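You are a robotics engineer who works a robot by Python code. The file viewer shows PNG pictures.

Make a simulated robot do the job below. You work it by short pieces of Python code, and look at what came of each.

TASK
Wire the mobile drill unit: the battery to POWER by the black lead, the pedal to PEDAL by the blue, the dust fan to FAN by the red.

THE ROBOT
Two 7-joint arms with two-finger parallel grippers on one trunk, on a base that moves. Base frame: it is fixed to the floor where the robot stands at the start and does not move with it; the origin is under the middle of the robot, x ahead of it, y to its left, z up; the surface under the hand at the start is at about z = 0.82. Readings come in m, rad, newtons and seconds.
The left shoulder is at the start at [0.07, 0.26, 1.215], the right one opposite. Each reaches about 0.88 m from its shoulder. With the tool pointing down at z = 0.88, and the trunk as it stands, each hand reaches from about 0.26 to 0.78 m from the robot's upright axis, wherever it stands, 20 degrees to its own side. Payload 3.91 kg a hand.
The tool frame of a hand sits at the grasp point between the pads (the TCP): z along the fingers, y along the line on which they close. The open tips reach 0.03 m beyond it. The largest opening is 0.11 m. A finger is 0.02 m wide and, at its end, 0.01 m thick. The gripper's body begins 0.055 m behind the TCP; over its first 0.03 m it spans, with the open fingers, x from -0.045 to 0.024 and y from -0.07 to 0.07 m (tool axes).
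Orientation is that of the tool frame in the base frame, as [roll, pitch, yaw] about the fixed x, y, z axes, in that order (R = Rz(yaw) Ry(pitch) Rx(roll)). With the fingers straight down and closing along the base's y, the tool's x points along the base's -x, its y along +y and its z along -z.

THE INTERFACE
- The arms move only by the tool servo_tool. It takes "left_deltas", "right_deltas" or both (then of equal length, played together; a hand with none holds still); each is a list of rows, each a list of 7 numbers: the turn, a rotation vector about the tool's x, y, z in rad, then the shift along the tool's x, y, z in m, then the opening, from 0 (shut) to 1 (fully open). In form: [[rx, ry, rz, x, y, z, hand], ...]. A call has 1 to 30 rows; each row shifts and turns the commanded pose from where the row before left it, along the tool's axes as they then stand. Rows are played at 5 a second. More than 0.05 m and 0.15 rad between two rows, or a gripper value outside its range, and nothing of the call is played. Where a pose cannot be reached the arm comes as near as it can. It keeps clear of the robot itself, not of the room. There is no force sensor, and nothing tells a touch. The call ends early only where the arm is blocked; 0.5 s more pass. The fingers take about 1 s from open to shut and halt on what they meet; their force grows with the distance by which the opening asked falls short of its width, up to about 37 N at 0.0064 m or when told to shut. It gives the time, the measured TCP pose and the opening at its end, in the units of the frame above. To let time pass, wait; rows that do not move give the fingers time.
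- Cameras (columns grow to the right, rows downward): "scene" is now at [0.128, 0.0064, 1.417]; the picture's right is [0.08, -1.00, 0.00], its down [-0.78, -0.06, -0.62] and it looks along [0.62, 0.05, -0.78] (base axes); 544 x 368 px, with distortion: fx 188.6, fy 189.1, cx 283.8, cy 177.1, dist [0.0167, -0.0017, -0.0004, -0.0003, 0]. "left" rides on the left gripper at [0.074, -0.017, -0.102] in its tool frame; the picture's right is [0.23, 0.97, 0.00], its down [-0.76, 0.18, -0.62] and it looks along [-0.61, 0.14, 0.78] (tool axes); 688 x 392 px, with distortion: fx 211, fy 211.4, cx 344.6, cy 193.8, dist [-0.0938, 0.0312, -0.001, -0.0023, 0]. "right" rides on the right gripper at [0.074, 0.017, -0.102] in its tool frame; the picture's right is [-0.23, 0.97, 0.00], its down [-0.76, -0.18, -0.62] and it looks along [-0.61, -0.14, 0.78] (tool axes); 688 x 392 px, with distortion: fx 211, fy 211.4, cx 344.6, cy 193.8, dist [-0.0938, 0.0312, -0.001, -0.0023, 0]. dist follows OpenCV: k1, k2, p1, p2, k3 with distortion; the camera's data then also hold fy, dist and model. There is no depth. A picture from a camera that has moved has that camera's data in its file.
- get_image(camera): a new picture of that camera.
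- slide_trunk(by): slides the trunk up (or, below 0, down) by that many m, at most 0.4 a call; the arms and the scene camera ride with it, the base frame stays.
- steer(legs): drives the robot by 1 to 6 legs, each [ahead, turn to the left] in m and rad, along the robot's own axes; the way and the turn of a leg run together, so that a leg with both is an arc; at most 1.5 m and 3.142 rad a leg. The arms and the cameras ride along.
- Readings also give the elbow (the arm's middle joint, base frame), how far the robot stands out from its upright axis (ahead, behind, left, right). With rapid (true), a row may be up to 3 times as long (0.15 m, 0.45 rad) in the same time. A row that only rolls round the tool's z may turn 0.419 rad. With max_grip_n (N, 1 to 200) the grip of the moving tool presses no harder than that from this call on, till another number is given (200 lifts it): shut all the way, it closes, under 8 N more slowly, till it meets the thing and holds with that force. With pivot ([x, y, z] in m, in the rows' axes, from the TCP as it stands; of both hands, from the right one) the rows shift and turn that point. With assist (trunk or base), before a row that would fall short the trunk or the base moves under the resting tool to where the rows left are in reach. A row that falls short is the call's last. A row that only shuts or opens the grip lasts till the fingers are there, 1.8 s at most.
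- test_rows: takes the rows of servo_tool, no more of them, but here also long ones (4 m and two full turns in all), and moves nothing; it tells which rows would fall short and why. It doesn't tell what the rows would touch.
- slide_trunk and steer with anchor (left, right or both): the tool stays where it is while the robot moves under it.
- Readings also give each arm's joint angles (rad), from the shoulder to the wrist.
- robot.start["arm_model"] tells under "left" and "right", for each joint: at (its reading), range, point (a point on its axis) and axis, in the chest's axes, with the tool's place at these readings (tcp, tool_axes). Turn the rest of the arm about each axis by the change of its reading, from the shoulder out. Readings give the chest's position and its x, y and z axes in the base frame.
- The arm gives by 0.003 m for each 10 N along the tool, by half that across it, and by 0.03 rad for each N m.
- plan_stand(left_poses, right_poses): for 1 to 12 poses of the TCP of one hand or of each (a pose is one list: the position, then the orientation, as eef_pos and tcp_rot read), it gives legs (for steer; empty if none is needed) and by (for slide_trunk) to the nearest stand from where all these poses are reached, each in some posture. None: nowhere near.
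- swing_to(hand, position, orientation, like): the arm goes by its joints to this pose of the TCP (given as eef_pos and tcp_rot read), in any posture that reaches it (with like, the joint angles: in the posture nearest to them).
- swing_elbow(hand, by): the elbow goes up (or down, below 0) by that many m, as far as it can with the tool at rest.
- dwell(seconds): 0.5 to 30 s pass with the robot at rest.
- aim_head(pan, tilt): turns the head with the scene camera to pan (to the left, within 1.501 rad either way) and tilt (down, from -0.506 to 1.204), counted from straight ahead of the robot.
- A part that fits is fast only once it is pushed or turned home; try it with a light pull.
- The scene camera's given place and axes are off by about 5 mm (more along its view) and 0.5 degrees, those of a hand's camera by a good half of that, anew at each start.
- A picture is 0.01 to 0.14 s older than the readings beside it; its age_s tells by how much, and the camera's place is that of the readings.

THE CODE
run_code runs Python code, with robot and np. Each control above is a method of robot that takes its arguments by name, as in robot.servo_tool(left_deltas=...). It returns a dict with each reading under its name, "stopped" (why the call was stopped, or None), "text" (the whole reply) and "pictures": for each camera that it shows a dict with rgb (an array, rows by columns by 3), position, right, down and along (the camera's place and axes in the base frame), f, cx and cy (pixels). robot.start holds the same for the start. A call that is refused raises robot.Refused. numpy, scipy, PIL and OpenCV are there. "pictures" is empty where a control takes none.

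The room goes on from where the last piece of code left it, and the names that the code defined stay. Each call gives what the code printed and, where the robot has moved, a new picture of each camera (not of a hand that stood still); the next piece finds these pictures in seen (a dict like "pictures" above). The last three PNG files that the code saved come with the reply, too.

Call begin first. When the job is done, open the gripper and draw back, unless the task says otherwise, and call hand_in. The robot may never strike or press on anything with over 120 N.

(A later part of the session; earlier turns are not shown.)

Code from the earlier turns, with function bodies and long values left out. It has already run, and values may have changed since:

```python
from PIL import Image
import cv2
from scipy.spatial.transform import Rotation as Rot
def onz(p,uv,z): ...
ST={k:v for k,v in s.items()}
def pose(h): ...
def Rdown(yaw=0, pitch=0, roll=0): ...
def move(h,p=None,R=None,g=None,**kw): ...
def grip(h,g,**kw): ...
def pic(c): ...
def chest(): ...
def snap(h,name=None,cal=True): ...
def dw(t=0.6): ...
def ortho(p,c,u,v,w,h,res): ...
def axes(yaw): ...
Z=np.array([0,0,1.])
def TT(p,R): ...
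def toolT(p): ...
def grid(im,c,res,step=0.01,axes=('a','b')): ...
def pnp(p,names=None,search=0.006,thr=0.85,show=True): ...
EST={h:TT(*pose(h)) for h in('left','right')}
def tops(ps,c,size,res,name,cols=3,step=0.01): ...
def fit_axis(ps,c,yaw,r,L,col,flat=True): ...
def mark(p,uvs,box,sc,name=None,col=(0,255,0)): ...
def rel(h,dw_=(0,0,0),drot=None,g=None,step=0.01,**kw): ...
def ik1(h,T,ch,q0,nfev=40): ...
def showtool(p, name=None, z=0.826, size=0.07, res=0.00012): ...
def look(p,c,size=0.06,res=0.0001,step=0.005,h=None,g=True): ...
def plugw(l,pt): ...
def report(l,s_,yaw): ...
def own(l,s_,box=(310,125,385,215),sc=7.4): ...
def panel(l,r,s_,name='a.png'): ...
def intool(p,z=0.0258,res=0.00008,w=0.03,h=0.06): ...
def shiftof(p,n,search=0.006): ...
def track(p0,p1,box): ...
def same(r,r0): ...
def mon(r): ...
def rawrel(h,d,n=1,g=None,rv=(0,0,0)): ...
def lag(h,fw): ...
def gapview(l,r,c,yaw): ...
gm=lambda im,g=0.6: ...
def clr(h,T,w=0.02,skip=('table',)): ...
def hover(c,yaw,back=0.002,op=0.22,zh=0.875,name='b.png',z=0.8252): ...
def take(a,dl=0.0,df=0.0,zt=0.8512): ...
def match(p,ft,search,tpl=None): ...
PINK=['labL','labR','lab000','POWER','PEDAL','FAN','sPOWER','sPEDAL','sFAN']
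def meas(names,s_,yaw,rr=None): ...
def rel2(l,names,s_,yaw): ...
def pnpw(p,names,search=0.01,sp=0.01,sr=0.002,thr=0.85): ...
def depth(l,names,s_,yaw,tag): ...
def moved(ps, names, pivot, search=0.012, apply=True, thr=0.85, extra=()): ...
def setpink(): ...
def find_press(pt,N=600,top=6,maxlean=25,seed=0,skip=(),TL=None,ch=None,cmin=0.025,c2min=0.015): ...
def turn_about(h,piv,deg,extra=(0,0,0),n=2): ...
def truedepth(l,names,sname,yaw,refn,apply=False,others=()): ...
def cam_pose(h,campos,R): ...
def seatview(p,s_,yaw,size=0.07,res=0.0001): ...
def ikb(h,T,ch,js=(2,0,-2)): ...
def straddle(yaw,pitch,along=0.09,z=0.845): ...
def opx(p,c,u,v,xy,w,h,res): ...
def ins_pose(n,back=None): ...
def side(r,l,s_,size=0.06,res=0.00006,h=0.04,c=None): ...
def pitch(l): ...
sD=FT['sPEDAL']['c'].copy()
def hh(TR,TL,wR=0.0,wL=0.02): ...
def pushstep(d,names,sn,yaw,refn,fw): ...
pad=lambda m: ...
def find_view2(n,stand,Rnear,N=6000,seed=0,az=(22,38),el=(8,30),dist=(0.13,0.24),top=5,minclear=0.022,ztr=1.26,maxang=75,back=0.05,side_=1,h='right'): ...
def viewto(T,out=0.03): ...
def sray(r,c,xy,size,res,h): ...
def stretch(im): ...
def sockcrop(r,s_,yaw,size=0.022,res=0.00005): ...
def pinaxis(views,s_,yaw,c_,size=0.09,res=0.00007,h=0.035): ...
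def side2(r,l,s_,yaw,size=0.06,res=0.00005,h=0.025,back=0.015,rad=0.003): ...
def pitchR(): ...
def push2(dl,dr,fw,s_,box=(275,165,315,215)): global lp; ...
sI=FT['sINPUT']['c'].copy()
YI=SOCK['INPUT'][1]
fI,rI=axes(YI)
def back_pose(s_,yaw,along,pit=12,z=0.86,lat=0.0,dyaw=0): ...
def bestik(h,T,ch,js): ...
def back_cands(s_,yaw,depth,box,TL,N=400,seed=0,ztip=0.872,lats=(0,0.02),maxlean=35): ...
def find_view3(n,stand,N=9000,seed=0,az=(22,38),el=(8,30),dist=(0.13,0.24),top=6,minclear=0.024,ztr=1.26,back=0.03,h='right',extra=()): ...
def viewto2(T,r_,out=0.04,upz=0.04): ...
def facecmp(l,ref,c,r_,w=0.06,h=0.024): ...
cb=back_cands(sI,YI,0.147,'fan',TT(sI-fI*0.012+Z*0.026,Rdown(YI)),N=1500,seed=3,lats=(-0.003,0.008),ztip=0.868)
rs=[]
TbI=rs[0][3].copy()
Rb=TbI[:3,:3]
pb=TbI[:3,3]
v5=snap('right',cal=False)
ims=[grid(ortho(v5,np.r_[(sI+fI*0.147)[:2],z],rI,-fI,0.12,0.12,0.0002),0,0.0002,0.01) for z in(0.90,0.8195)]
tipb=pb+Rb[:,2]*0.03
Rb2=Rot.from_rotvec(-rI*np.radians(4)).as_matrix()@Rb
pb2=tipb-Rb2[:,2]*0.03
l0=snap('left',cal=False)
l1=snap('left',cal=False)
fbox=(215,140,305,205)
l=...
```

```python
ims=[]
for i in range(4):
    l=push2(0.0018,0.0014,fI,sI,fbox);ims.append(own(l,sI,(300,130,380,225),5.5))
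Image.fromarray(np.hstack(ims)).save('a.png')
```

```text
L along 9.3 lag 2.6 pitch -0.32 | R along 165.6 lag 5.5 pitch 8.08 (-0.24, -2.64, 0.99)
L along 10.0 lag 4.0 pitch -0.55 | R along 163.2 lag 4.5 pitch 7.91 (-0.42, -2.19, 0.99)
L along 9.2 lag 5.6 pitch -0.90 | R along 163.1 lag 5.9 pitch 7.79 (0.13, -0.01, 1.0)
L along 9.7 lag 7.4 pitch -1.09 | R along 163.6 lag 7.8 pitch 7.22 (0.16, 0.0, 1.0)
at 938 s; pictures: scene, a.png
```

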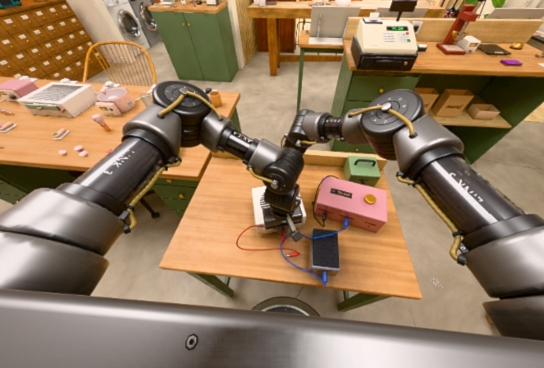

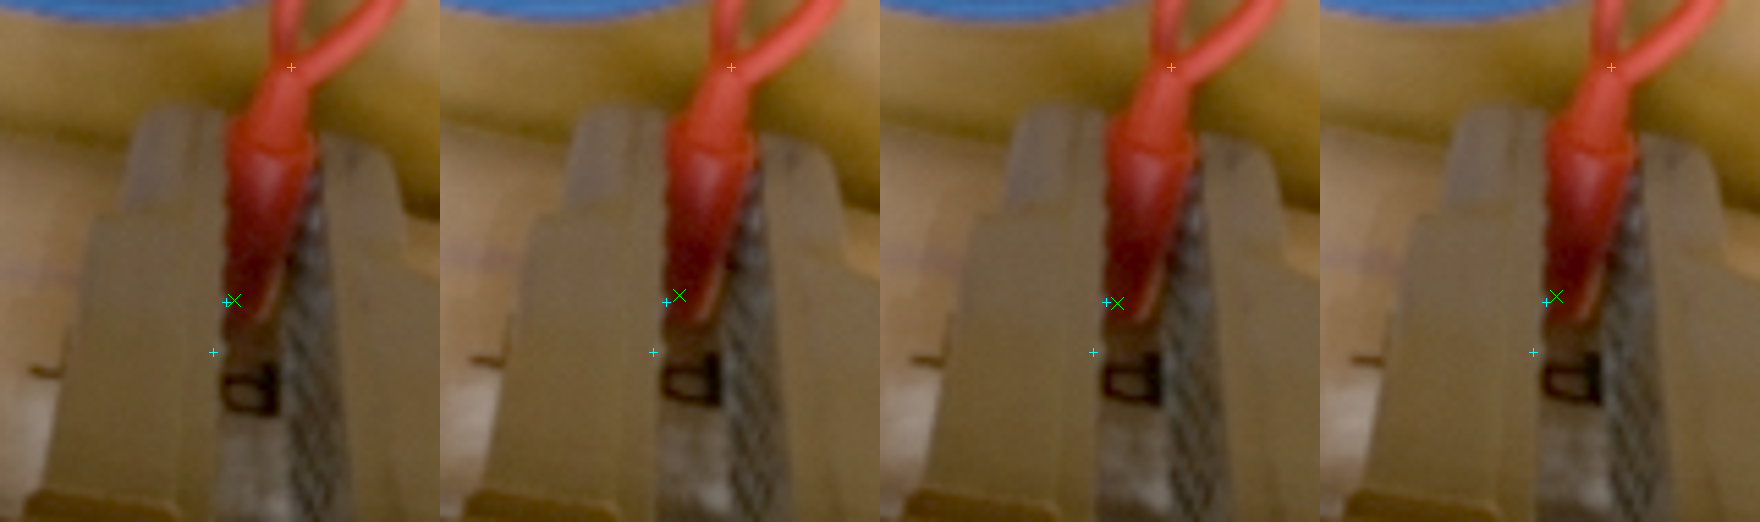

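```python
l=push2(-0.0035,-0.0035,fI,sI,fbox)
l=push2(-0.0035,-0.004,fI,sI,fbox)
rawrel('right',fI*0.008,2);dw(0.5)
l=push2(0,0,fI,sI,fbox)
l=push2(-0.002,0,fI,sI,fbox)
l=push2(-0.0015,0,fI,sI,fbox)
l=push2(0.003,0,fI,sI,fbox)
rel('right',fI*0.01+Z*0.06,step=0.02)
move('right',[0.73,-0.03,1.05],Rb)
```

```text
L along 11.1 lag 2.5 pitch -0.45 | R along 165.3 lag 6.0 pitch 7.96 (-0.04, -0.14, 1.0)
L along 11.0 lag -0.9 pitch -0.05 | R along 163.9 lag 0.6 pitch 8.48 (-0.04, -0.28, 1.0)
L along 11.1 lag -0.9 pitch 0.07 | R along 172.3 lag 0.9 pitch 8.71 (-0.22, -0.26, 0.99)
L along 10.3 lag -1.3 pitch 0.31 | R along 171.7 lag 0.3 pitch 8.88 (-0.03, 0.04, 1.0)
L along 8.0 lag -0.6 pitch 0.39 | R along 171.5 lag 0.1 pitch 8.88 (0.13, 0.29, 0.99)
L along 9.6 lag 0.7 pitch -0.00 | R along 171.4 lag 0.0 pitch 8.77 (0.08, -0.37, 0.99)
right at [0.7016 0.1074 0.9532] err mm [-1.3  0.7 -2.2] deg [ 0.06 -0.04  0.05] w 0.0 q [ 1.68 -0.19 -2.24  0.94 -0.72  0.8  -0.39]
right at [ 0.7301 -0.0287  1.0491] err mm [ 0.1  1.3 -0.9] deg [ 0.22  0.03 -0.08] w 0.0 q [ 1.92  0.23 -2.15  1.44 -0.78  0.67 -0.44]
at 949 s; pictures: scene, right
```

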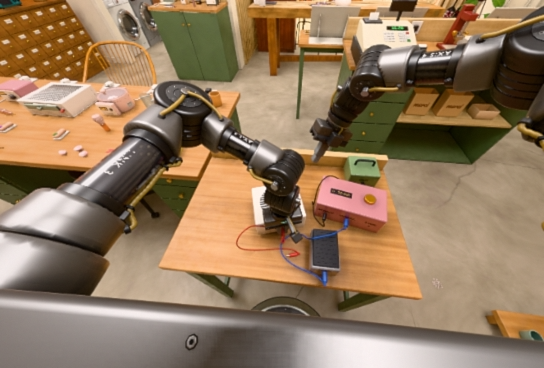

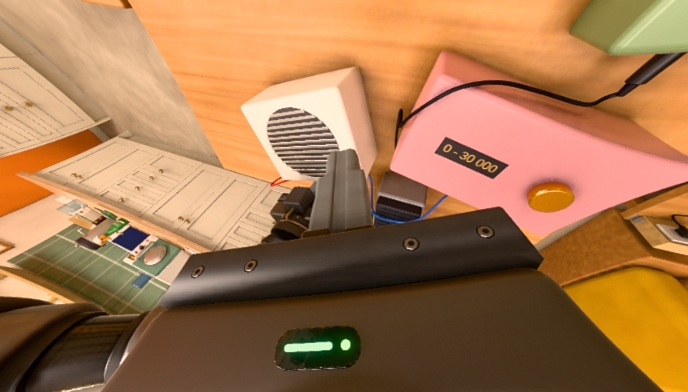

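```python
grip('left',0.24);dw(0.5);l=snap('left',cal=False)
rawrel('left',Z*0.02-fI*0.003,2)
rel('left',-fI*0.008+Z*0.07);dw();a=snap('left',cal=False)
move('right',[0.70,-0.30,1.08],Rdown(150,0,-10),rstep=0.14)
move('left',[0.50,0.075,1.0],Rdown(YI));dw();b_=snap('left',cal=False)
for p in(a,b_): pnp(p,PINK,0.004)
tops([a,b_],np.array([0.49,0.05,0.825]),0.34,0.0004,'a.png',2,step=0.05)
```

```text
width 0.0265
left at [0.5175 0.0134 0.9758] err mm [ 0.3 -0.3  1. ] deg [ 0.11 -0.1   0.05] w 0.0265 q [ 1.77  0.01 -1.9   2.08 -1.19  0.02 -2.38]
right at [ 0.7015 -0.2991  1.0805] err mm [1.5 0.9 0.5] deg [-0.   -0.13 -0.02] w 0.0 q [ 2.18  0.89 -2.17  2.12 -1.12  0.19  0.41]
left at [0.5006 0.0765 1.0011] err mm [0.6 1.5 1.1] deg [-0.13 -0.28 -0.07] w 0.0265 q [ 1.83  0.18 -1.89  2.24 -1.21  0.03 -2.4 ]
pnp [('labL', 0.97), ('labR', 0.97), ('lab000', 0.97)] shift mm [-1.5  -0.29 -0.71] mrad [0.6 0.  0.4] rms 0.15
pnp [('labL', 0.96)] shift mm [-1.16 -1.08 -0.83] mrad [ 0.6 -0.1  0.7] rms 0.07
at 958 s; pictures: scene, right, left, a.png
```

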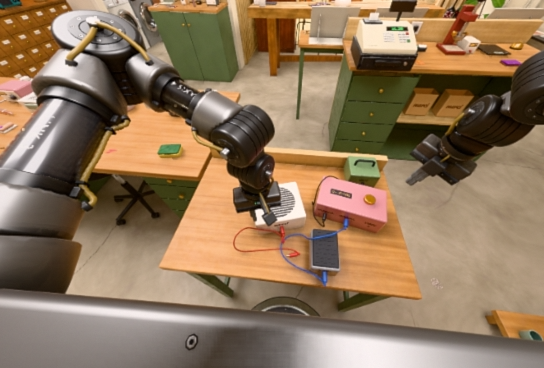

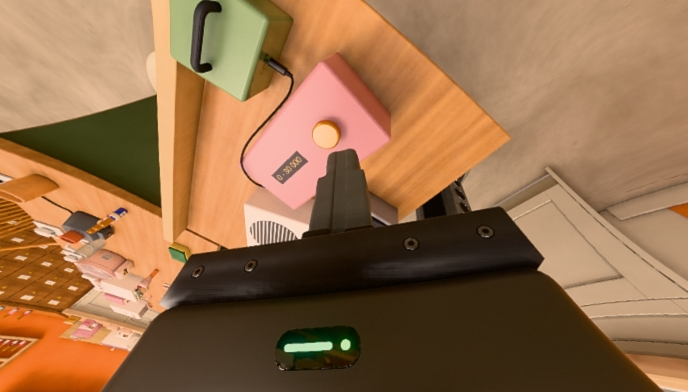

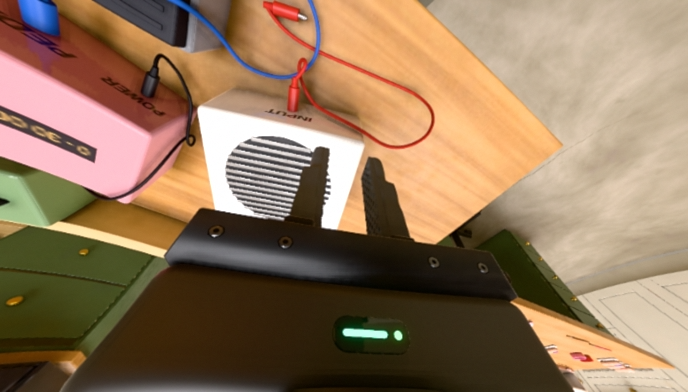

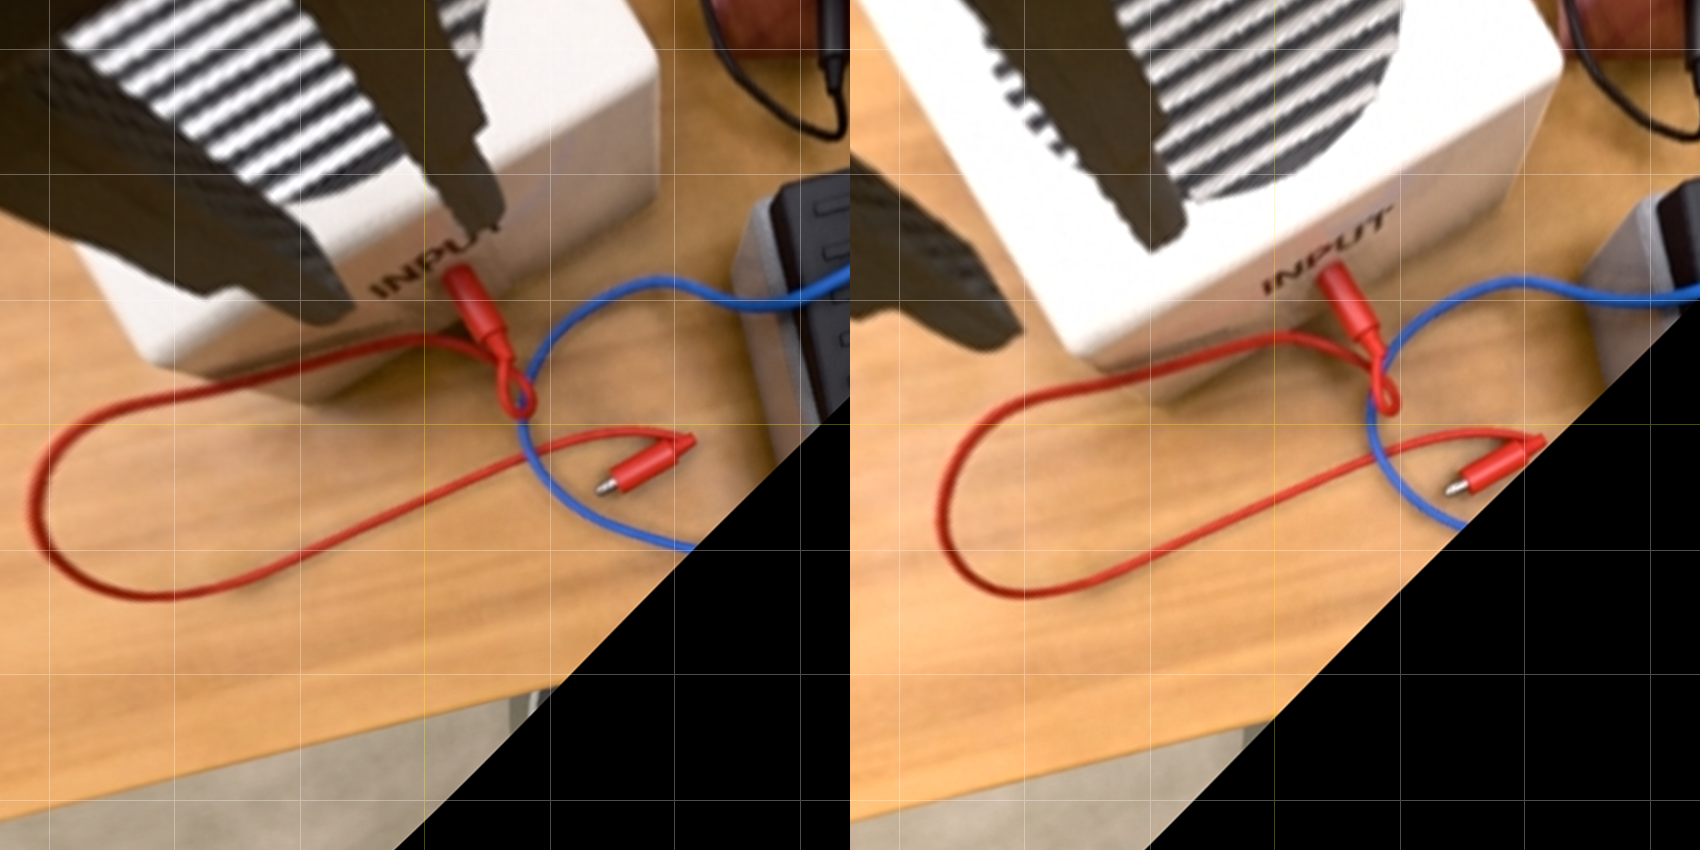

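```python
print(onz(b_,(562,146),0.8195),onz(b_,(470,230),0.8195))
cC=np.array([0.4605,0.050,0.8213]);yC=293.5
print(clr('left',TT([*cC[:2],0.8506],Rdown(yC)),0.022),bestik('left',TT([*cC[:2],0.8506],Rdown(yC)),chest(),(2.2,)))
move('left',[0.48,0.07,1.0],Rdown(120),rstep=0.14)
move('left',[0.47,0.06,1.0],Rdown(210),rstep=0.14)
move('left',[0.4605,0.05,0.96],Rdown(yC),rstep=0.14)
h0=hover(cC,yC,back=0.0,op=0.18,z=0.8213)
```

```text
[0.3036 0.3539 0.8195] [0.4932 0.4329 0.8195]
{'fan': 0.6} (np.float64(0.34391250094405845), array([ 1.495 ,  0.0475, -2.1202,  2.1174, -1.1222, -0.3436,  2.1578]))
left at [0.4806 0.0706 0.9999] err mm [ 0.6  0.6 -0.1] deg [0.14 0.32 0.07] w 0.0265 q [ 1.82  0.16 -1.87  2.31 -1.22  0.02 -0.77]
left at [0.4683 0.0596 1.0011] err mm [-1.7 -0.4  1.1] deg [-0.23 -0.13  0.14] w 0.0265 q [ 1.83  0.13 -1.86  2.35 -1.21  0.    0.87]
left at [0.461  0.0488 0.9598] err mm [ 0.5 -1.2 -0.2] deg [ 0.14 -0.04  0.17] w 0.0265 q [ 1.73  0.07 -1.94  2.31 -1.2  -0.12  2.34]
width 0.0198
left at [0.4604 0.0486 0.9194] err mm [-0.1 -1.4 -0.6] deg [ 0.11 -0.11  0.12] w 0.0198 q [ 1.63  0.06 -2.    2.25 -1.2  -0.22  2.28]
left at [0.4603 0.0504 0.8744] err mm [-0.2  0.4 -0.6] deg [0.03 0.03 0.08] w 0.0198 q [ 1.52  0.06 -2.06  2.16 -1.18 -0.31  2.2 ]
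[0.4605 0.0499 0.8751] [-0.0001 -0.      0.0538  1.    ]
at 970 s; pictures: scene, left, b.png
```

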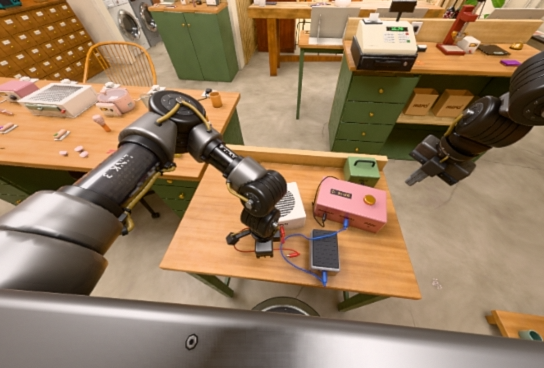

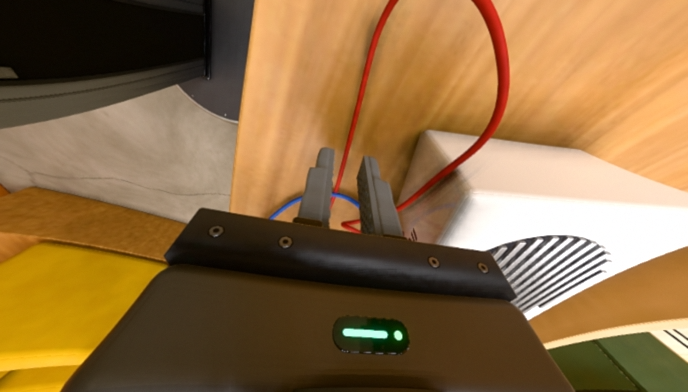

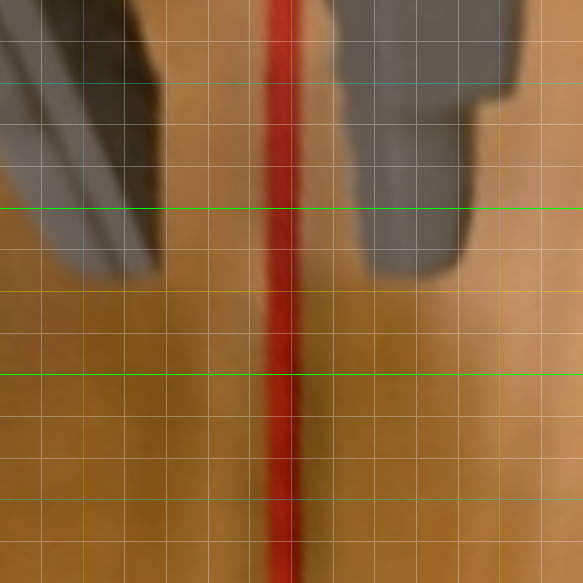

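```python
fC,rC=axes(yC);cC=cC-rC*0.0009
Rl=Rot.from_rotvec(np.cross(Z,rC)*np.radians(6.5)).as_matrix()@Rdown(yC);print(Rl[:,2]@rC)
tipC=np.array([cC[0],cC[1],0.8209]);pC=tipC-Rl[:,2]*0.03
print(clr('left',TT(pC,Rl),0.012,skip=()))
grip('left',0.11)
move('left',pC+Z*0.012,Rl,step=0.008);dw();a1=snap('left',cal=False)
T=toolT(a1);print(T[:3,3]-pC)
Image.fromarray(np.hstack([showtool(a1,None,z=0.8213),cv2.resize(own(a1,sI,(310,130,385,205),6),(583,583))])).save('a.png')
```

```text
-0.11320321376790672
{'table': -0.9, 'fan': 8.3}
width 0.0123
left at [0.4583 0.0482 0.8622] err mm [ 0.1 -0.8 -0.5] deg [ 0.22  0.21 -0.05] w 0.0123 q [ 1.52 -0.02 -2.12  2.19 -1.22 -0.44  2.33]
[ 0.0001 -0.0019  0.0119]
at 972 s; pictures: scene, left, a.png
```

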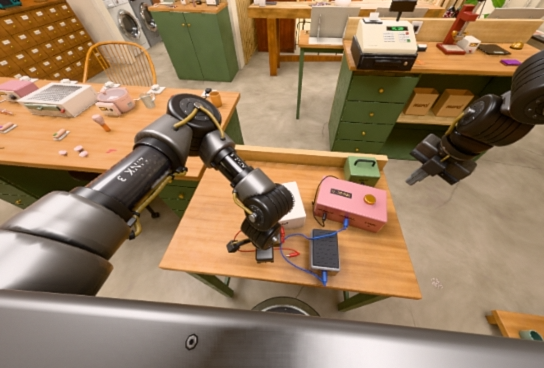

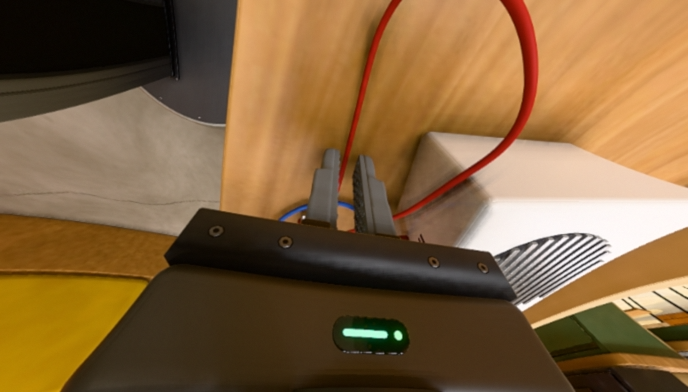

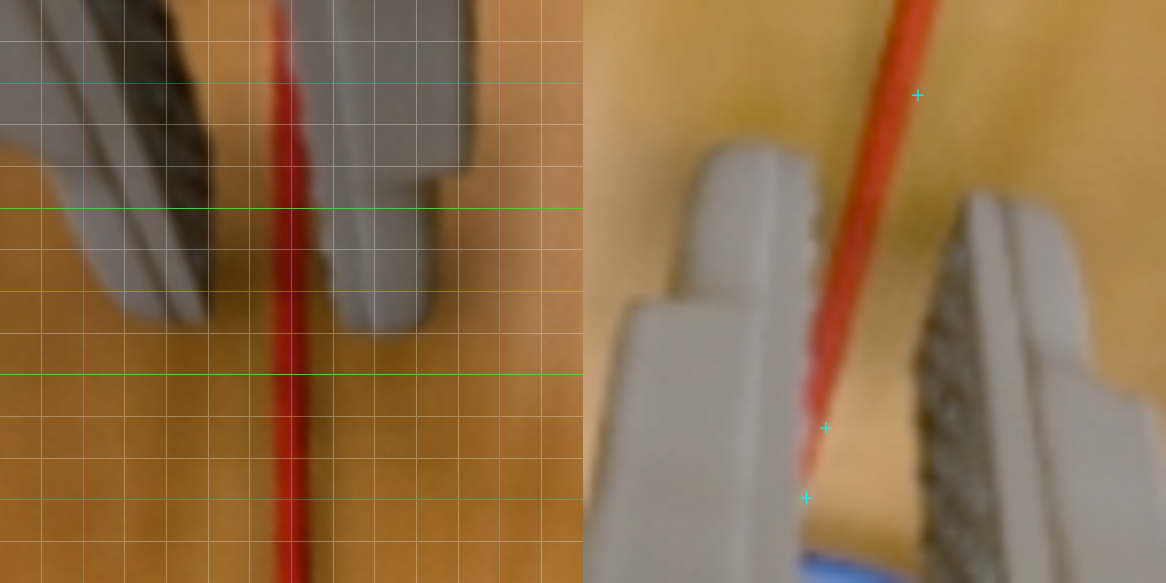

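```python
rawrel('left',Rl[:,2]*0.0118,3);dw(0.5);print(pose('left')[0]-pC)
grip('left',0.0,max_grip_n=200);dw(0.5)
rawrel('left',Z*0.008-fC*0.004,2);dw(0.5);a2=snap('left',cal=False)
move('left',pose('left')[0]-axes(285)[0]*0.03+Z*0.002,None,step=0.008);dw(0.5);a3=snap('left',cal=False);p1=pic('scene')
Image.fromarray(np.hstack([own(a2,sI,(310,130,385,205),7),own(a3,sI,(310,130,385,205),7),mark(p1,[],(225,205,330,310),5)])).save('a.png')
```

```text
[ 0.0011 -0.      0.001 ]
width 0.0031
left at [0.449  0.0821 0.861 ] err mm [-0.7  0.5 -0.1] deg [ 0.11  0.25 -0.04] w 0.0031 q [ 1.51  0.07 -2.15  2.26 -1.22 -0.48  2.29]
at 979 s; pictures: scene, left, a.png
```

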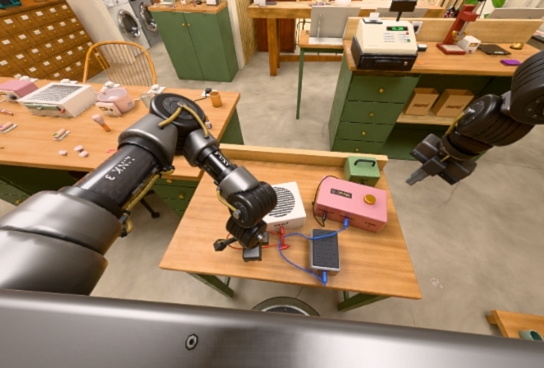

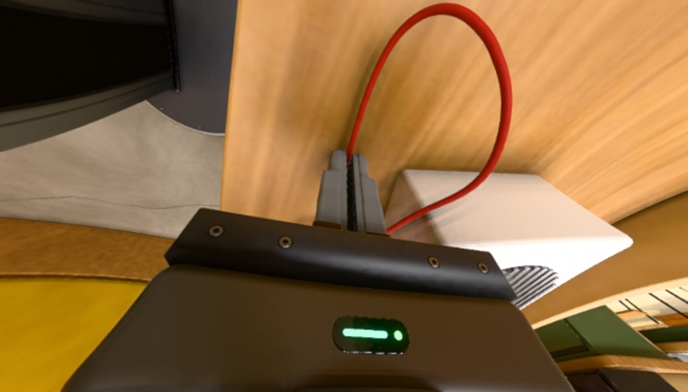

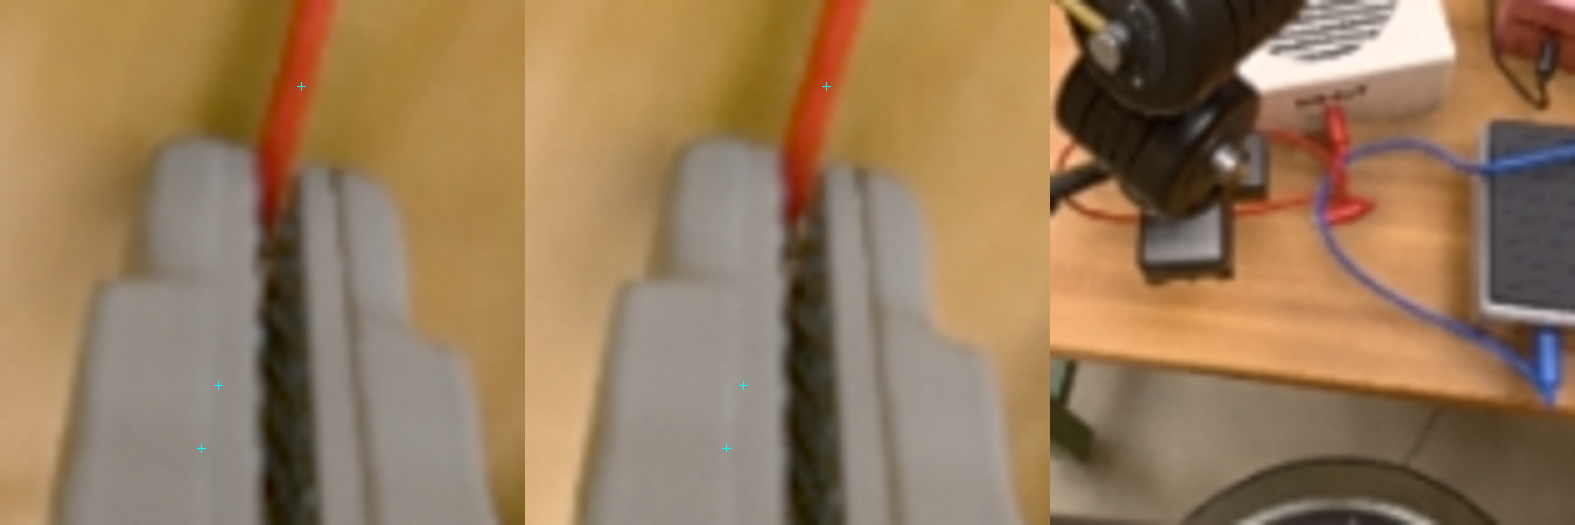

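```python
Rw=Rdown(105,35);print(Rw[:,2])
if Rw[1,2]<0: Rw=Rdown(105,-35)
Tw=TT([0.51,-0.11,1.0],Rw);print(clr('right',Tw,0.0),hh(Tw,EST['left']),bestik('right',Tw,chest(),(1.5,)))
move('right',[0.56,-0.22,1.05],Rw,rstep=0.14)
move('right',Tw[:3,3],None);dw();w0=snap('right',cal=False)
Image.fromarray(gm(look(w0,np.array([0.47,0.0,0.825]),0.16,0.0002,g=False),0.8)).save('a.png')
```

```text
[-0.1485  0.554  -0.8192]
{} 0.11805870714296517 (np.float64(0.03082126043635025), array([ 1.5363,  0.6743, -1.7477,  2.4824, -0.8515, -0.2751,  1.6622]))
right at [ 0.5585 -0.2195  1.0494] err mm [-1.5  0.5 -0.6] deg [-0.13  0.09 -0.26] w 0.0 q [ 1.95  1.06 -2.07  2.47 -0.73  0.1   1.4 ]
right at [ 0.5107 -0.1128  1.0003] err mm [ 0.7 -2.8  0.3] deg [-0.17 -0.11 -0.17] w 0.0 q [ 1.73  0.63 -2.03  2.48 -0.62 -0.29  1.64]
at 983 s; pictures: scene, right, a.png
```

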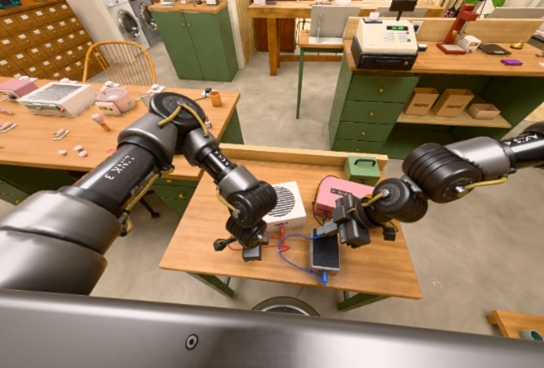

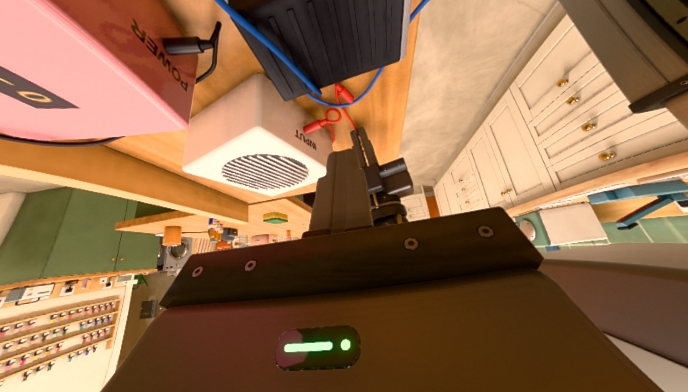

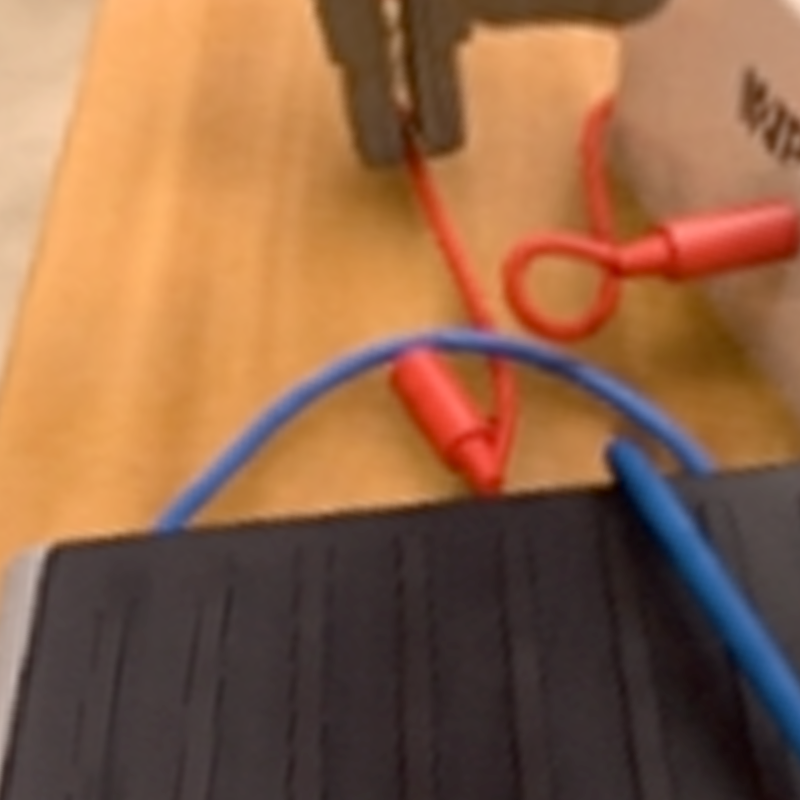

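```python
ims=[]
for dz in(0.012,0.006,0.0):
    move('left',EST['left'][:3,3]-axes(282)[0]*0.022+Z*dz,None,step=0.006,quiet=True);dw(0.5)
    w=snap('right',cal=False);ims.append(gm(look(w,np.array([0.465,0.02,0.825]),0.13,0.00022,g=False),0.8))
Image.fromarray(np.hstack(ims)).save('a.png');print(pose('left')[0],ST['left_grip_width'])
```

```text
[0.4375 0.1464 0.8806] 0.0031
at 990 s; pictures: scene, left, a.png
```

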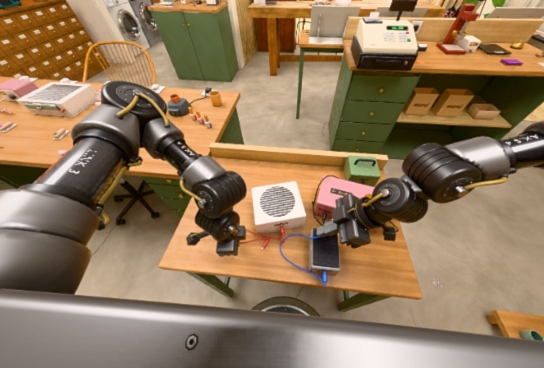

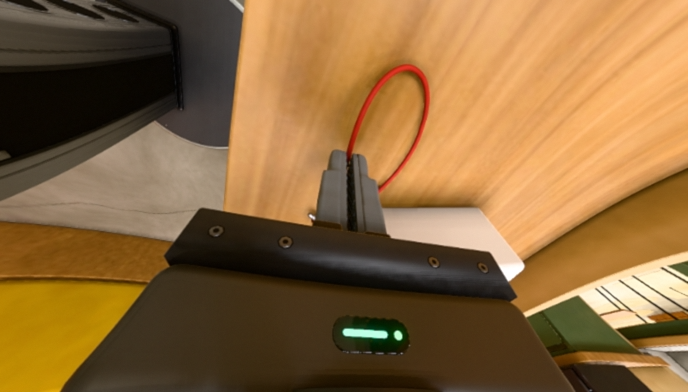

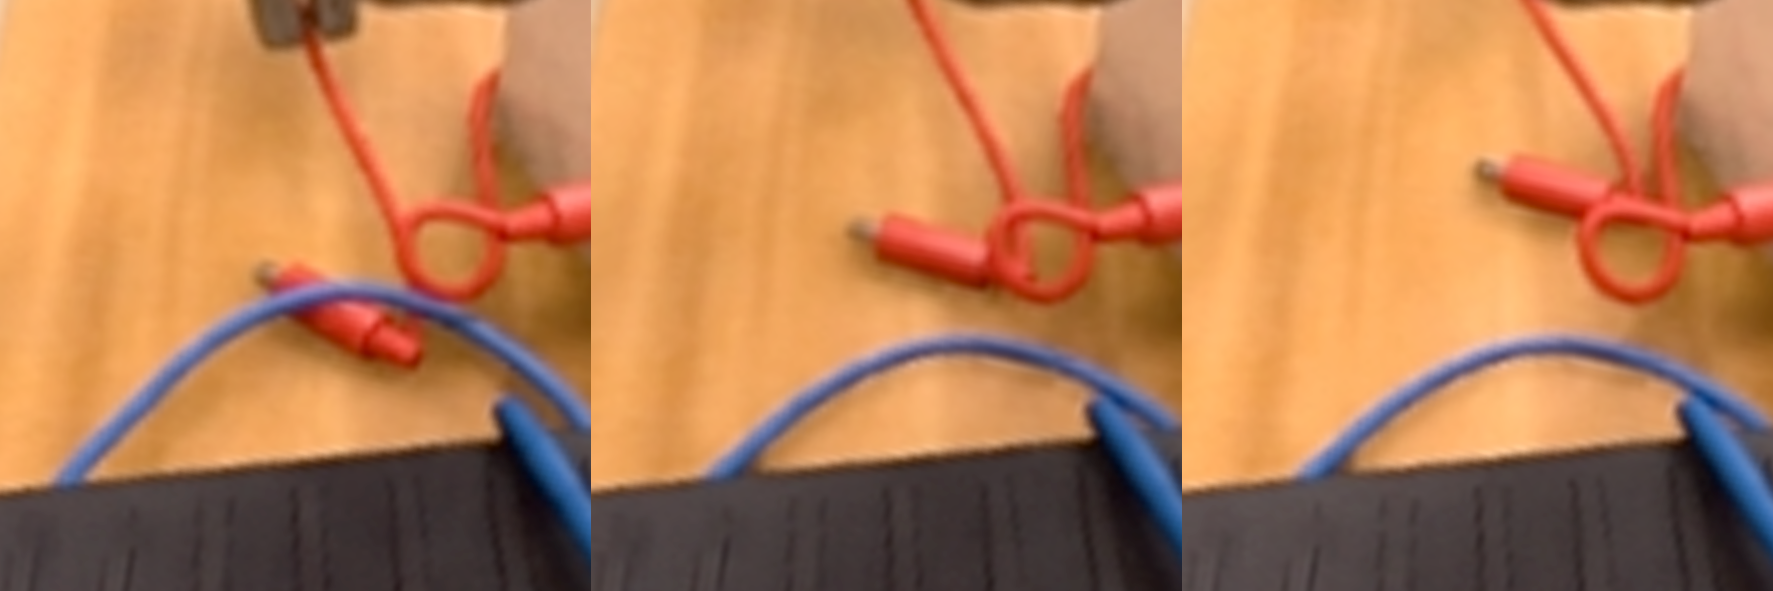

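```python
move('left',EST['left'][:3,3]-axes(280)[0]*0.025-Z*0.005,None,step=0.006,quiet=True);dw(0.5)
move('left',EST['left'][:3,3]*[1,1,0]+Z*0.856,None,step=0.006);dw(0.5)
w1=snap('right',cal=False)
grip('left',0.14);dw(0.5);w2=snap('right',cal=False)
rel('left',[0,0.005,0.05],step=0.01)
move('left',[0.45,0.12,0.99],Rdown(270));dw();a=snap('left',cal=False)
tops([w1,w2,a],np.array([0.45,0.12,0.825]),0.26,0.00042,'a.png',3,step=0.05)
```

```text
left at [0.43   0.1716 0.857 ] err mm [-1.6  0.2  1. ] deg [ 0.1   0.08 -0.01] w 0.0031 q [ 1.51  0.37 -2.2   2.35 -1.17 -0.58  2.06]
width 0.0152
left at [0.4309 0.1778 0.9057] err mm [-0.2  1.3 -0.6] deg [ 0.11 -0.05 -0.12] w 0.0152 q [ 1.66  0.37 -2.18  2.47 -1.19 -0.48  2.16]
left at [0.4491 0.1208 0.9886] err mm [-0.9  0.8 -1.4] deg [-0.23 -0.21 -0.22] w 0.0152 q [ 1.86  0.29 -1.97  2.47 -1.16 -0.07  1.84]
at 999 s; pictures: scene, left, a.png
```

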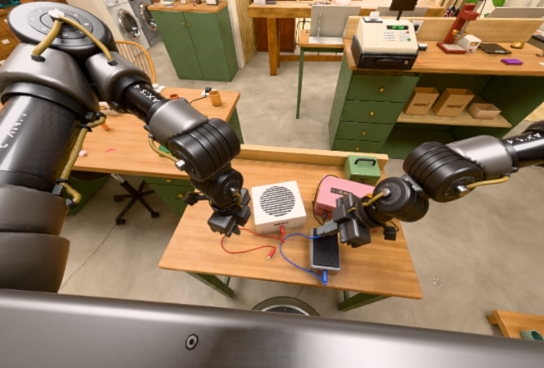

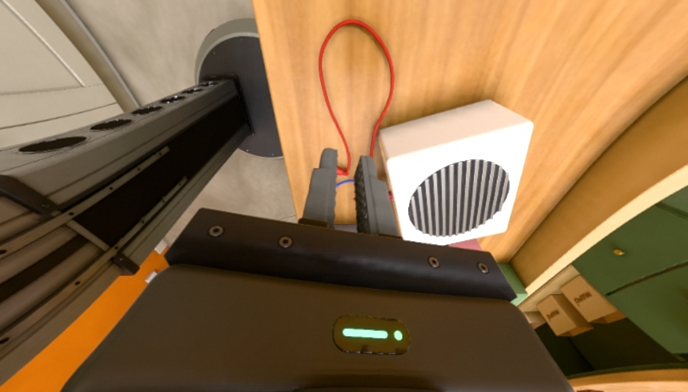

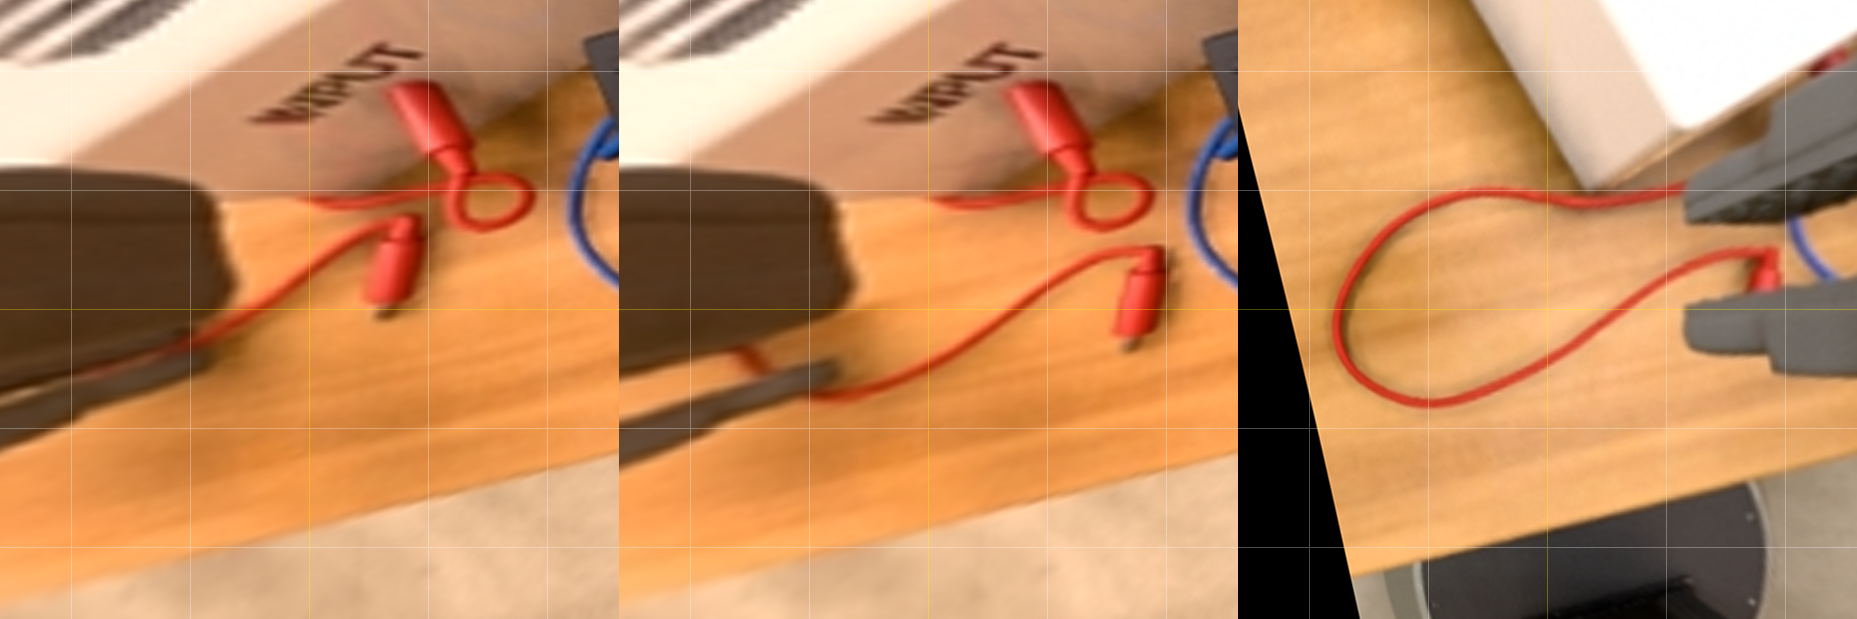

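```python
move('right',[0.58,-0.24,1.06],Rw);move('right',[0.68,-0.34,1.08],Rdown(140,0,-10),rstep=0.14)
move('left',[0.44,0.04,0.97],Rdown(170),rstep=0.14);dw();b=snap('left',cal=False)
move('left',[0.445,0.02,0.93],Rdown(170));dw();c=snap('left',cal=False)
cR,yR=fit_axis([b,c],[0.453,0.031,0.825],170,0.0055,0.016,'red')
tops([b,c],np.array([0.455,0.03,0.825]),0.12,0.00018,'a.png',2)
```

```text
right at [ 0.5812 -0.2411  1.0584] err mm [ 1.2 -1.1 -1.6] deg [-0.18  0.03  0.05] w 0.0 q [ 1.98  1.12 -2.04  2.4  -0.79  0.23  1.33]
right at [ 0.6803 -0.3374  1.081 ] err mm [0.3 2.6 1. ] deg [-0.09  0.15  0.29] w 0.0 q [ 2.21  1.01 -2.13  2.22 -1.22  0.17  0.56]
left at [0.4398 0.0396 0.9704] err mm [-0.2 -0.4  0.4] deg [ 0.12  0.15 -0.08] w 0.0152 q [ 1.77  0.03 -1.89  2.4  -1.22 -0.09  0.31]
left at [0.4462 0.0188 0.9318] err mm [ 1.2 -1.2  1.8] deg [-0.09 -0.33 -0.03] w 0.0152 q [ 1.69 -0.04 -1.96  2.3  -1.2  -0.17  0.27]
axis [0.4528 0.0297 0.8238] yaw 166.4 pitch 0.0 rms 0.04 diam [np.float64(11.4), np.float64(11.0)]
at 1008 s; pictures: scene, right, left, a.png
```

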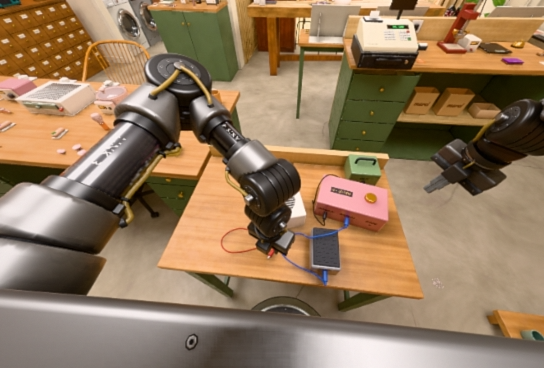

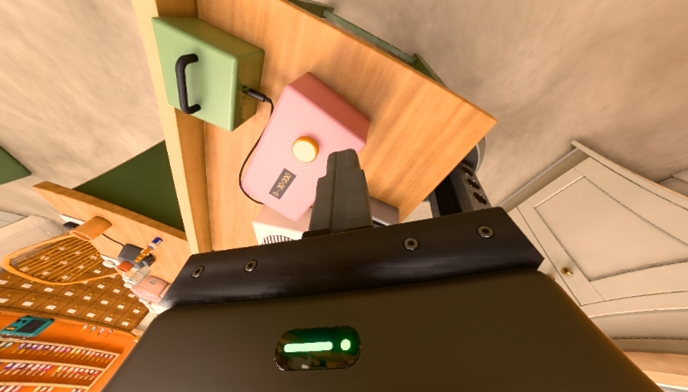

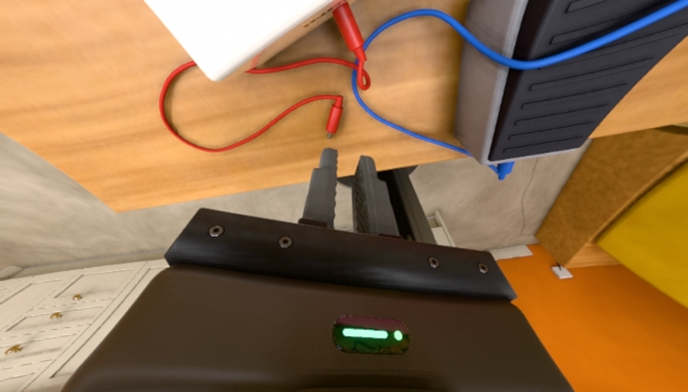

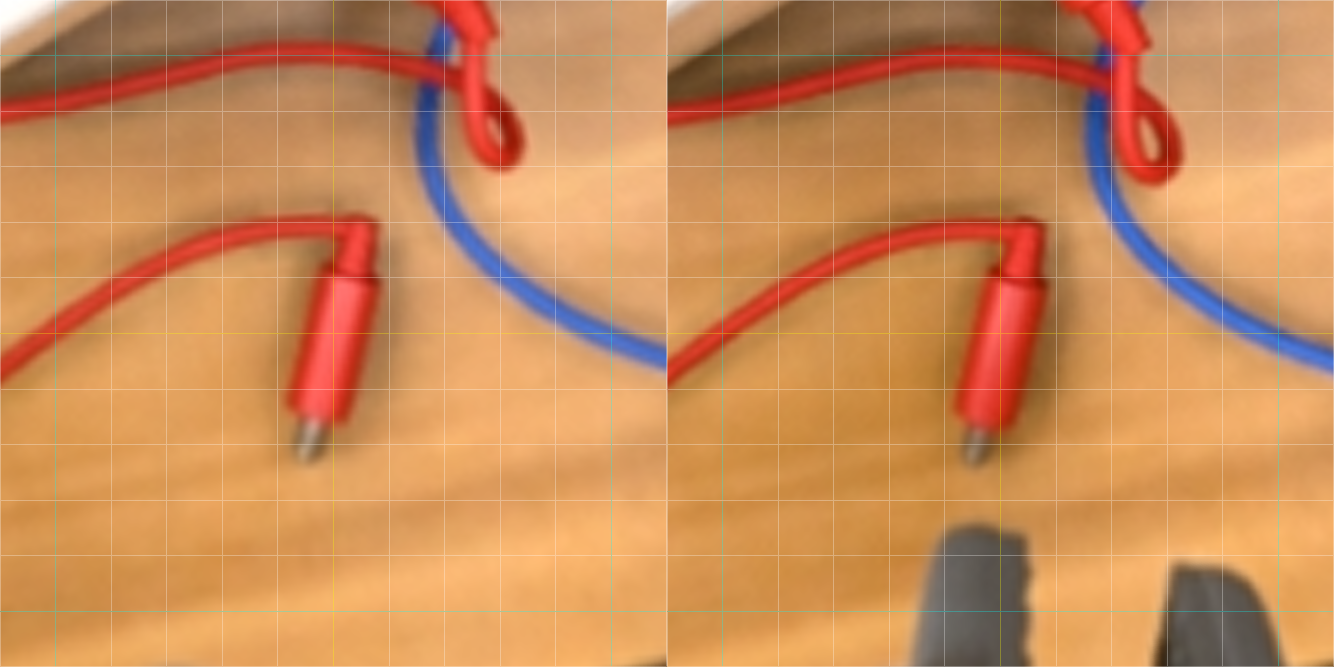

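```python
cR=np.array([0.4524,0.0298,0.825]);yR=166.4
print(clr('left',TT([*(cR-axes(yR)[0]*0.0025)[:2],0.8512],Rdown(yR)),0.02))
h0=hover(cR,yR,back=0.0025,op=0.175,z=0.825)
```

```text
{'fan': 4.3}
width 0.0195
left at [0.4566 0.0284 0.9202] err mm [ 1.8 -0.8  0.2] deg [-0.11 -0.33  0.08] w 0.0195 q [ 1.64 -0.   -1.99  2.25 -1.19 -0.21  0.13]
left at [0.4534 0.0307 0.8742] err mm [-1.4  1.5 -0.8] deg [-0.08 -0.23  0.05] w 0.0195 q [ 1.53 -0.   -2.06  2.17 -1.18 -0.31  0.06]
[0.4528 0.0305 0.8746] [-0.0005  0.0007  0.0496  1.    ]
at 1011 s; pictures: scene, left, b.png
```

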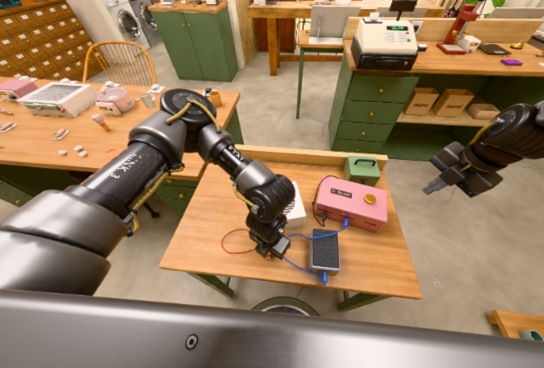

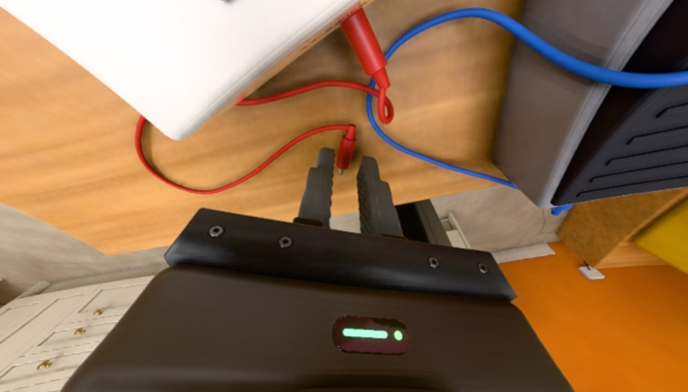

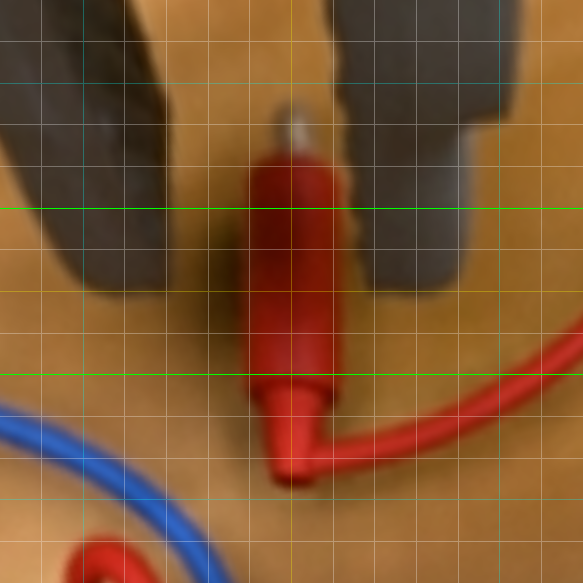

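```python
b0,b1,b2=take(h0,dl=-0.0002,df=-0.0017)
Image.fromarray(np.hstack([own(b,sD,(310,125,385,215),6) for b in(b0,b1,b2)])).save('a.png')
```

```text
left at [0.4553 0.0295 0.8516] err mm [-0.8  0.   0.2] deg [ 0.01 -0.18  0.04] w 0.0195 q [ 1.48 -0.   -2.09  2.12 -1.16 -0.35  0.  ]
width 0.0108
left at [0.4544 0.0285 0.8819] err mm [-1.6 -1.   0.5] deg [-0.02 -0.27 -0.02] w 0.0108 q [ 1.55 -0.   -2.04  2.18 -1.19 -0.29  0.06]
at 1016 s; pictures: scene, left, a.png
```

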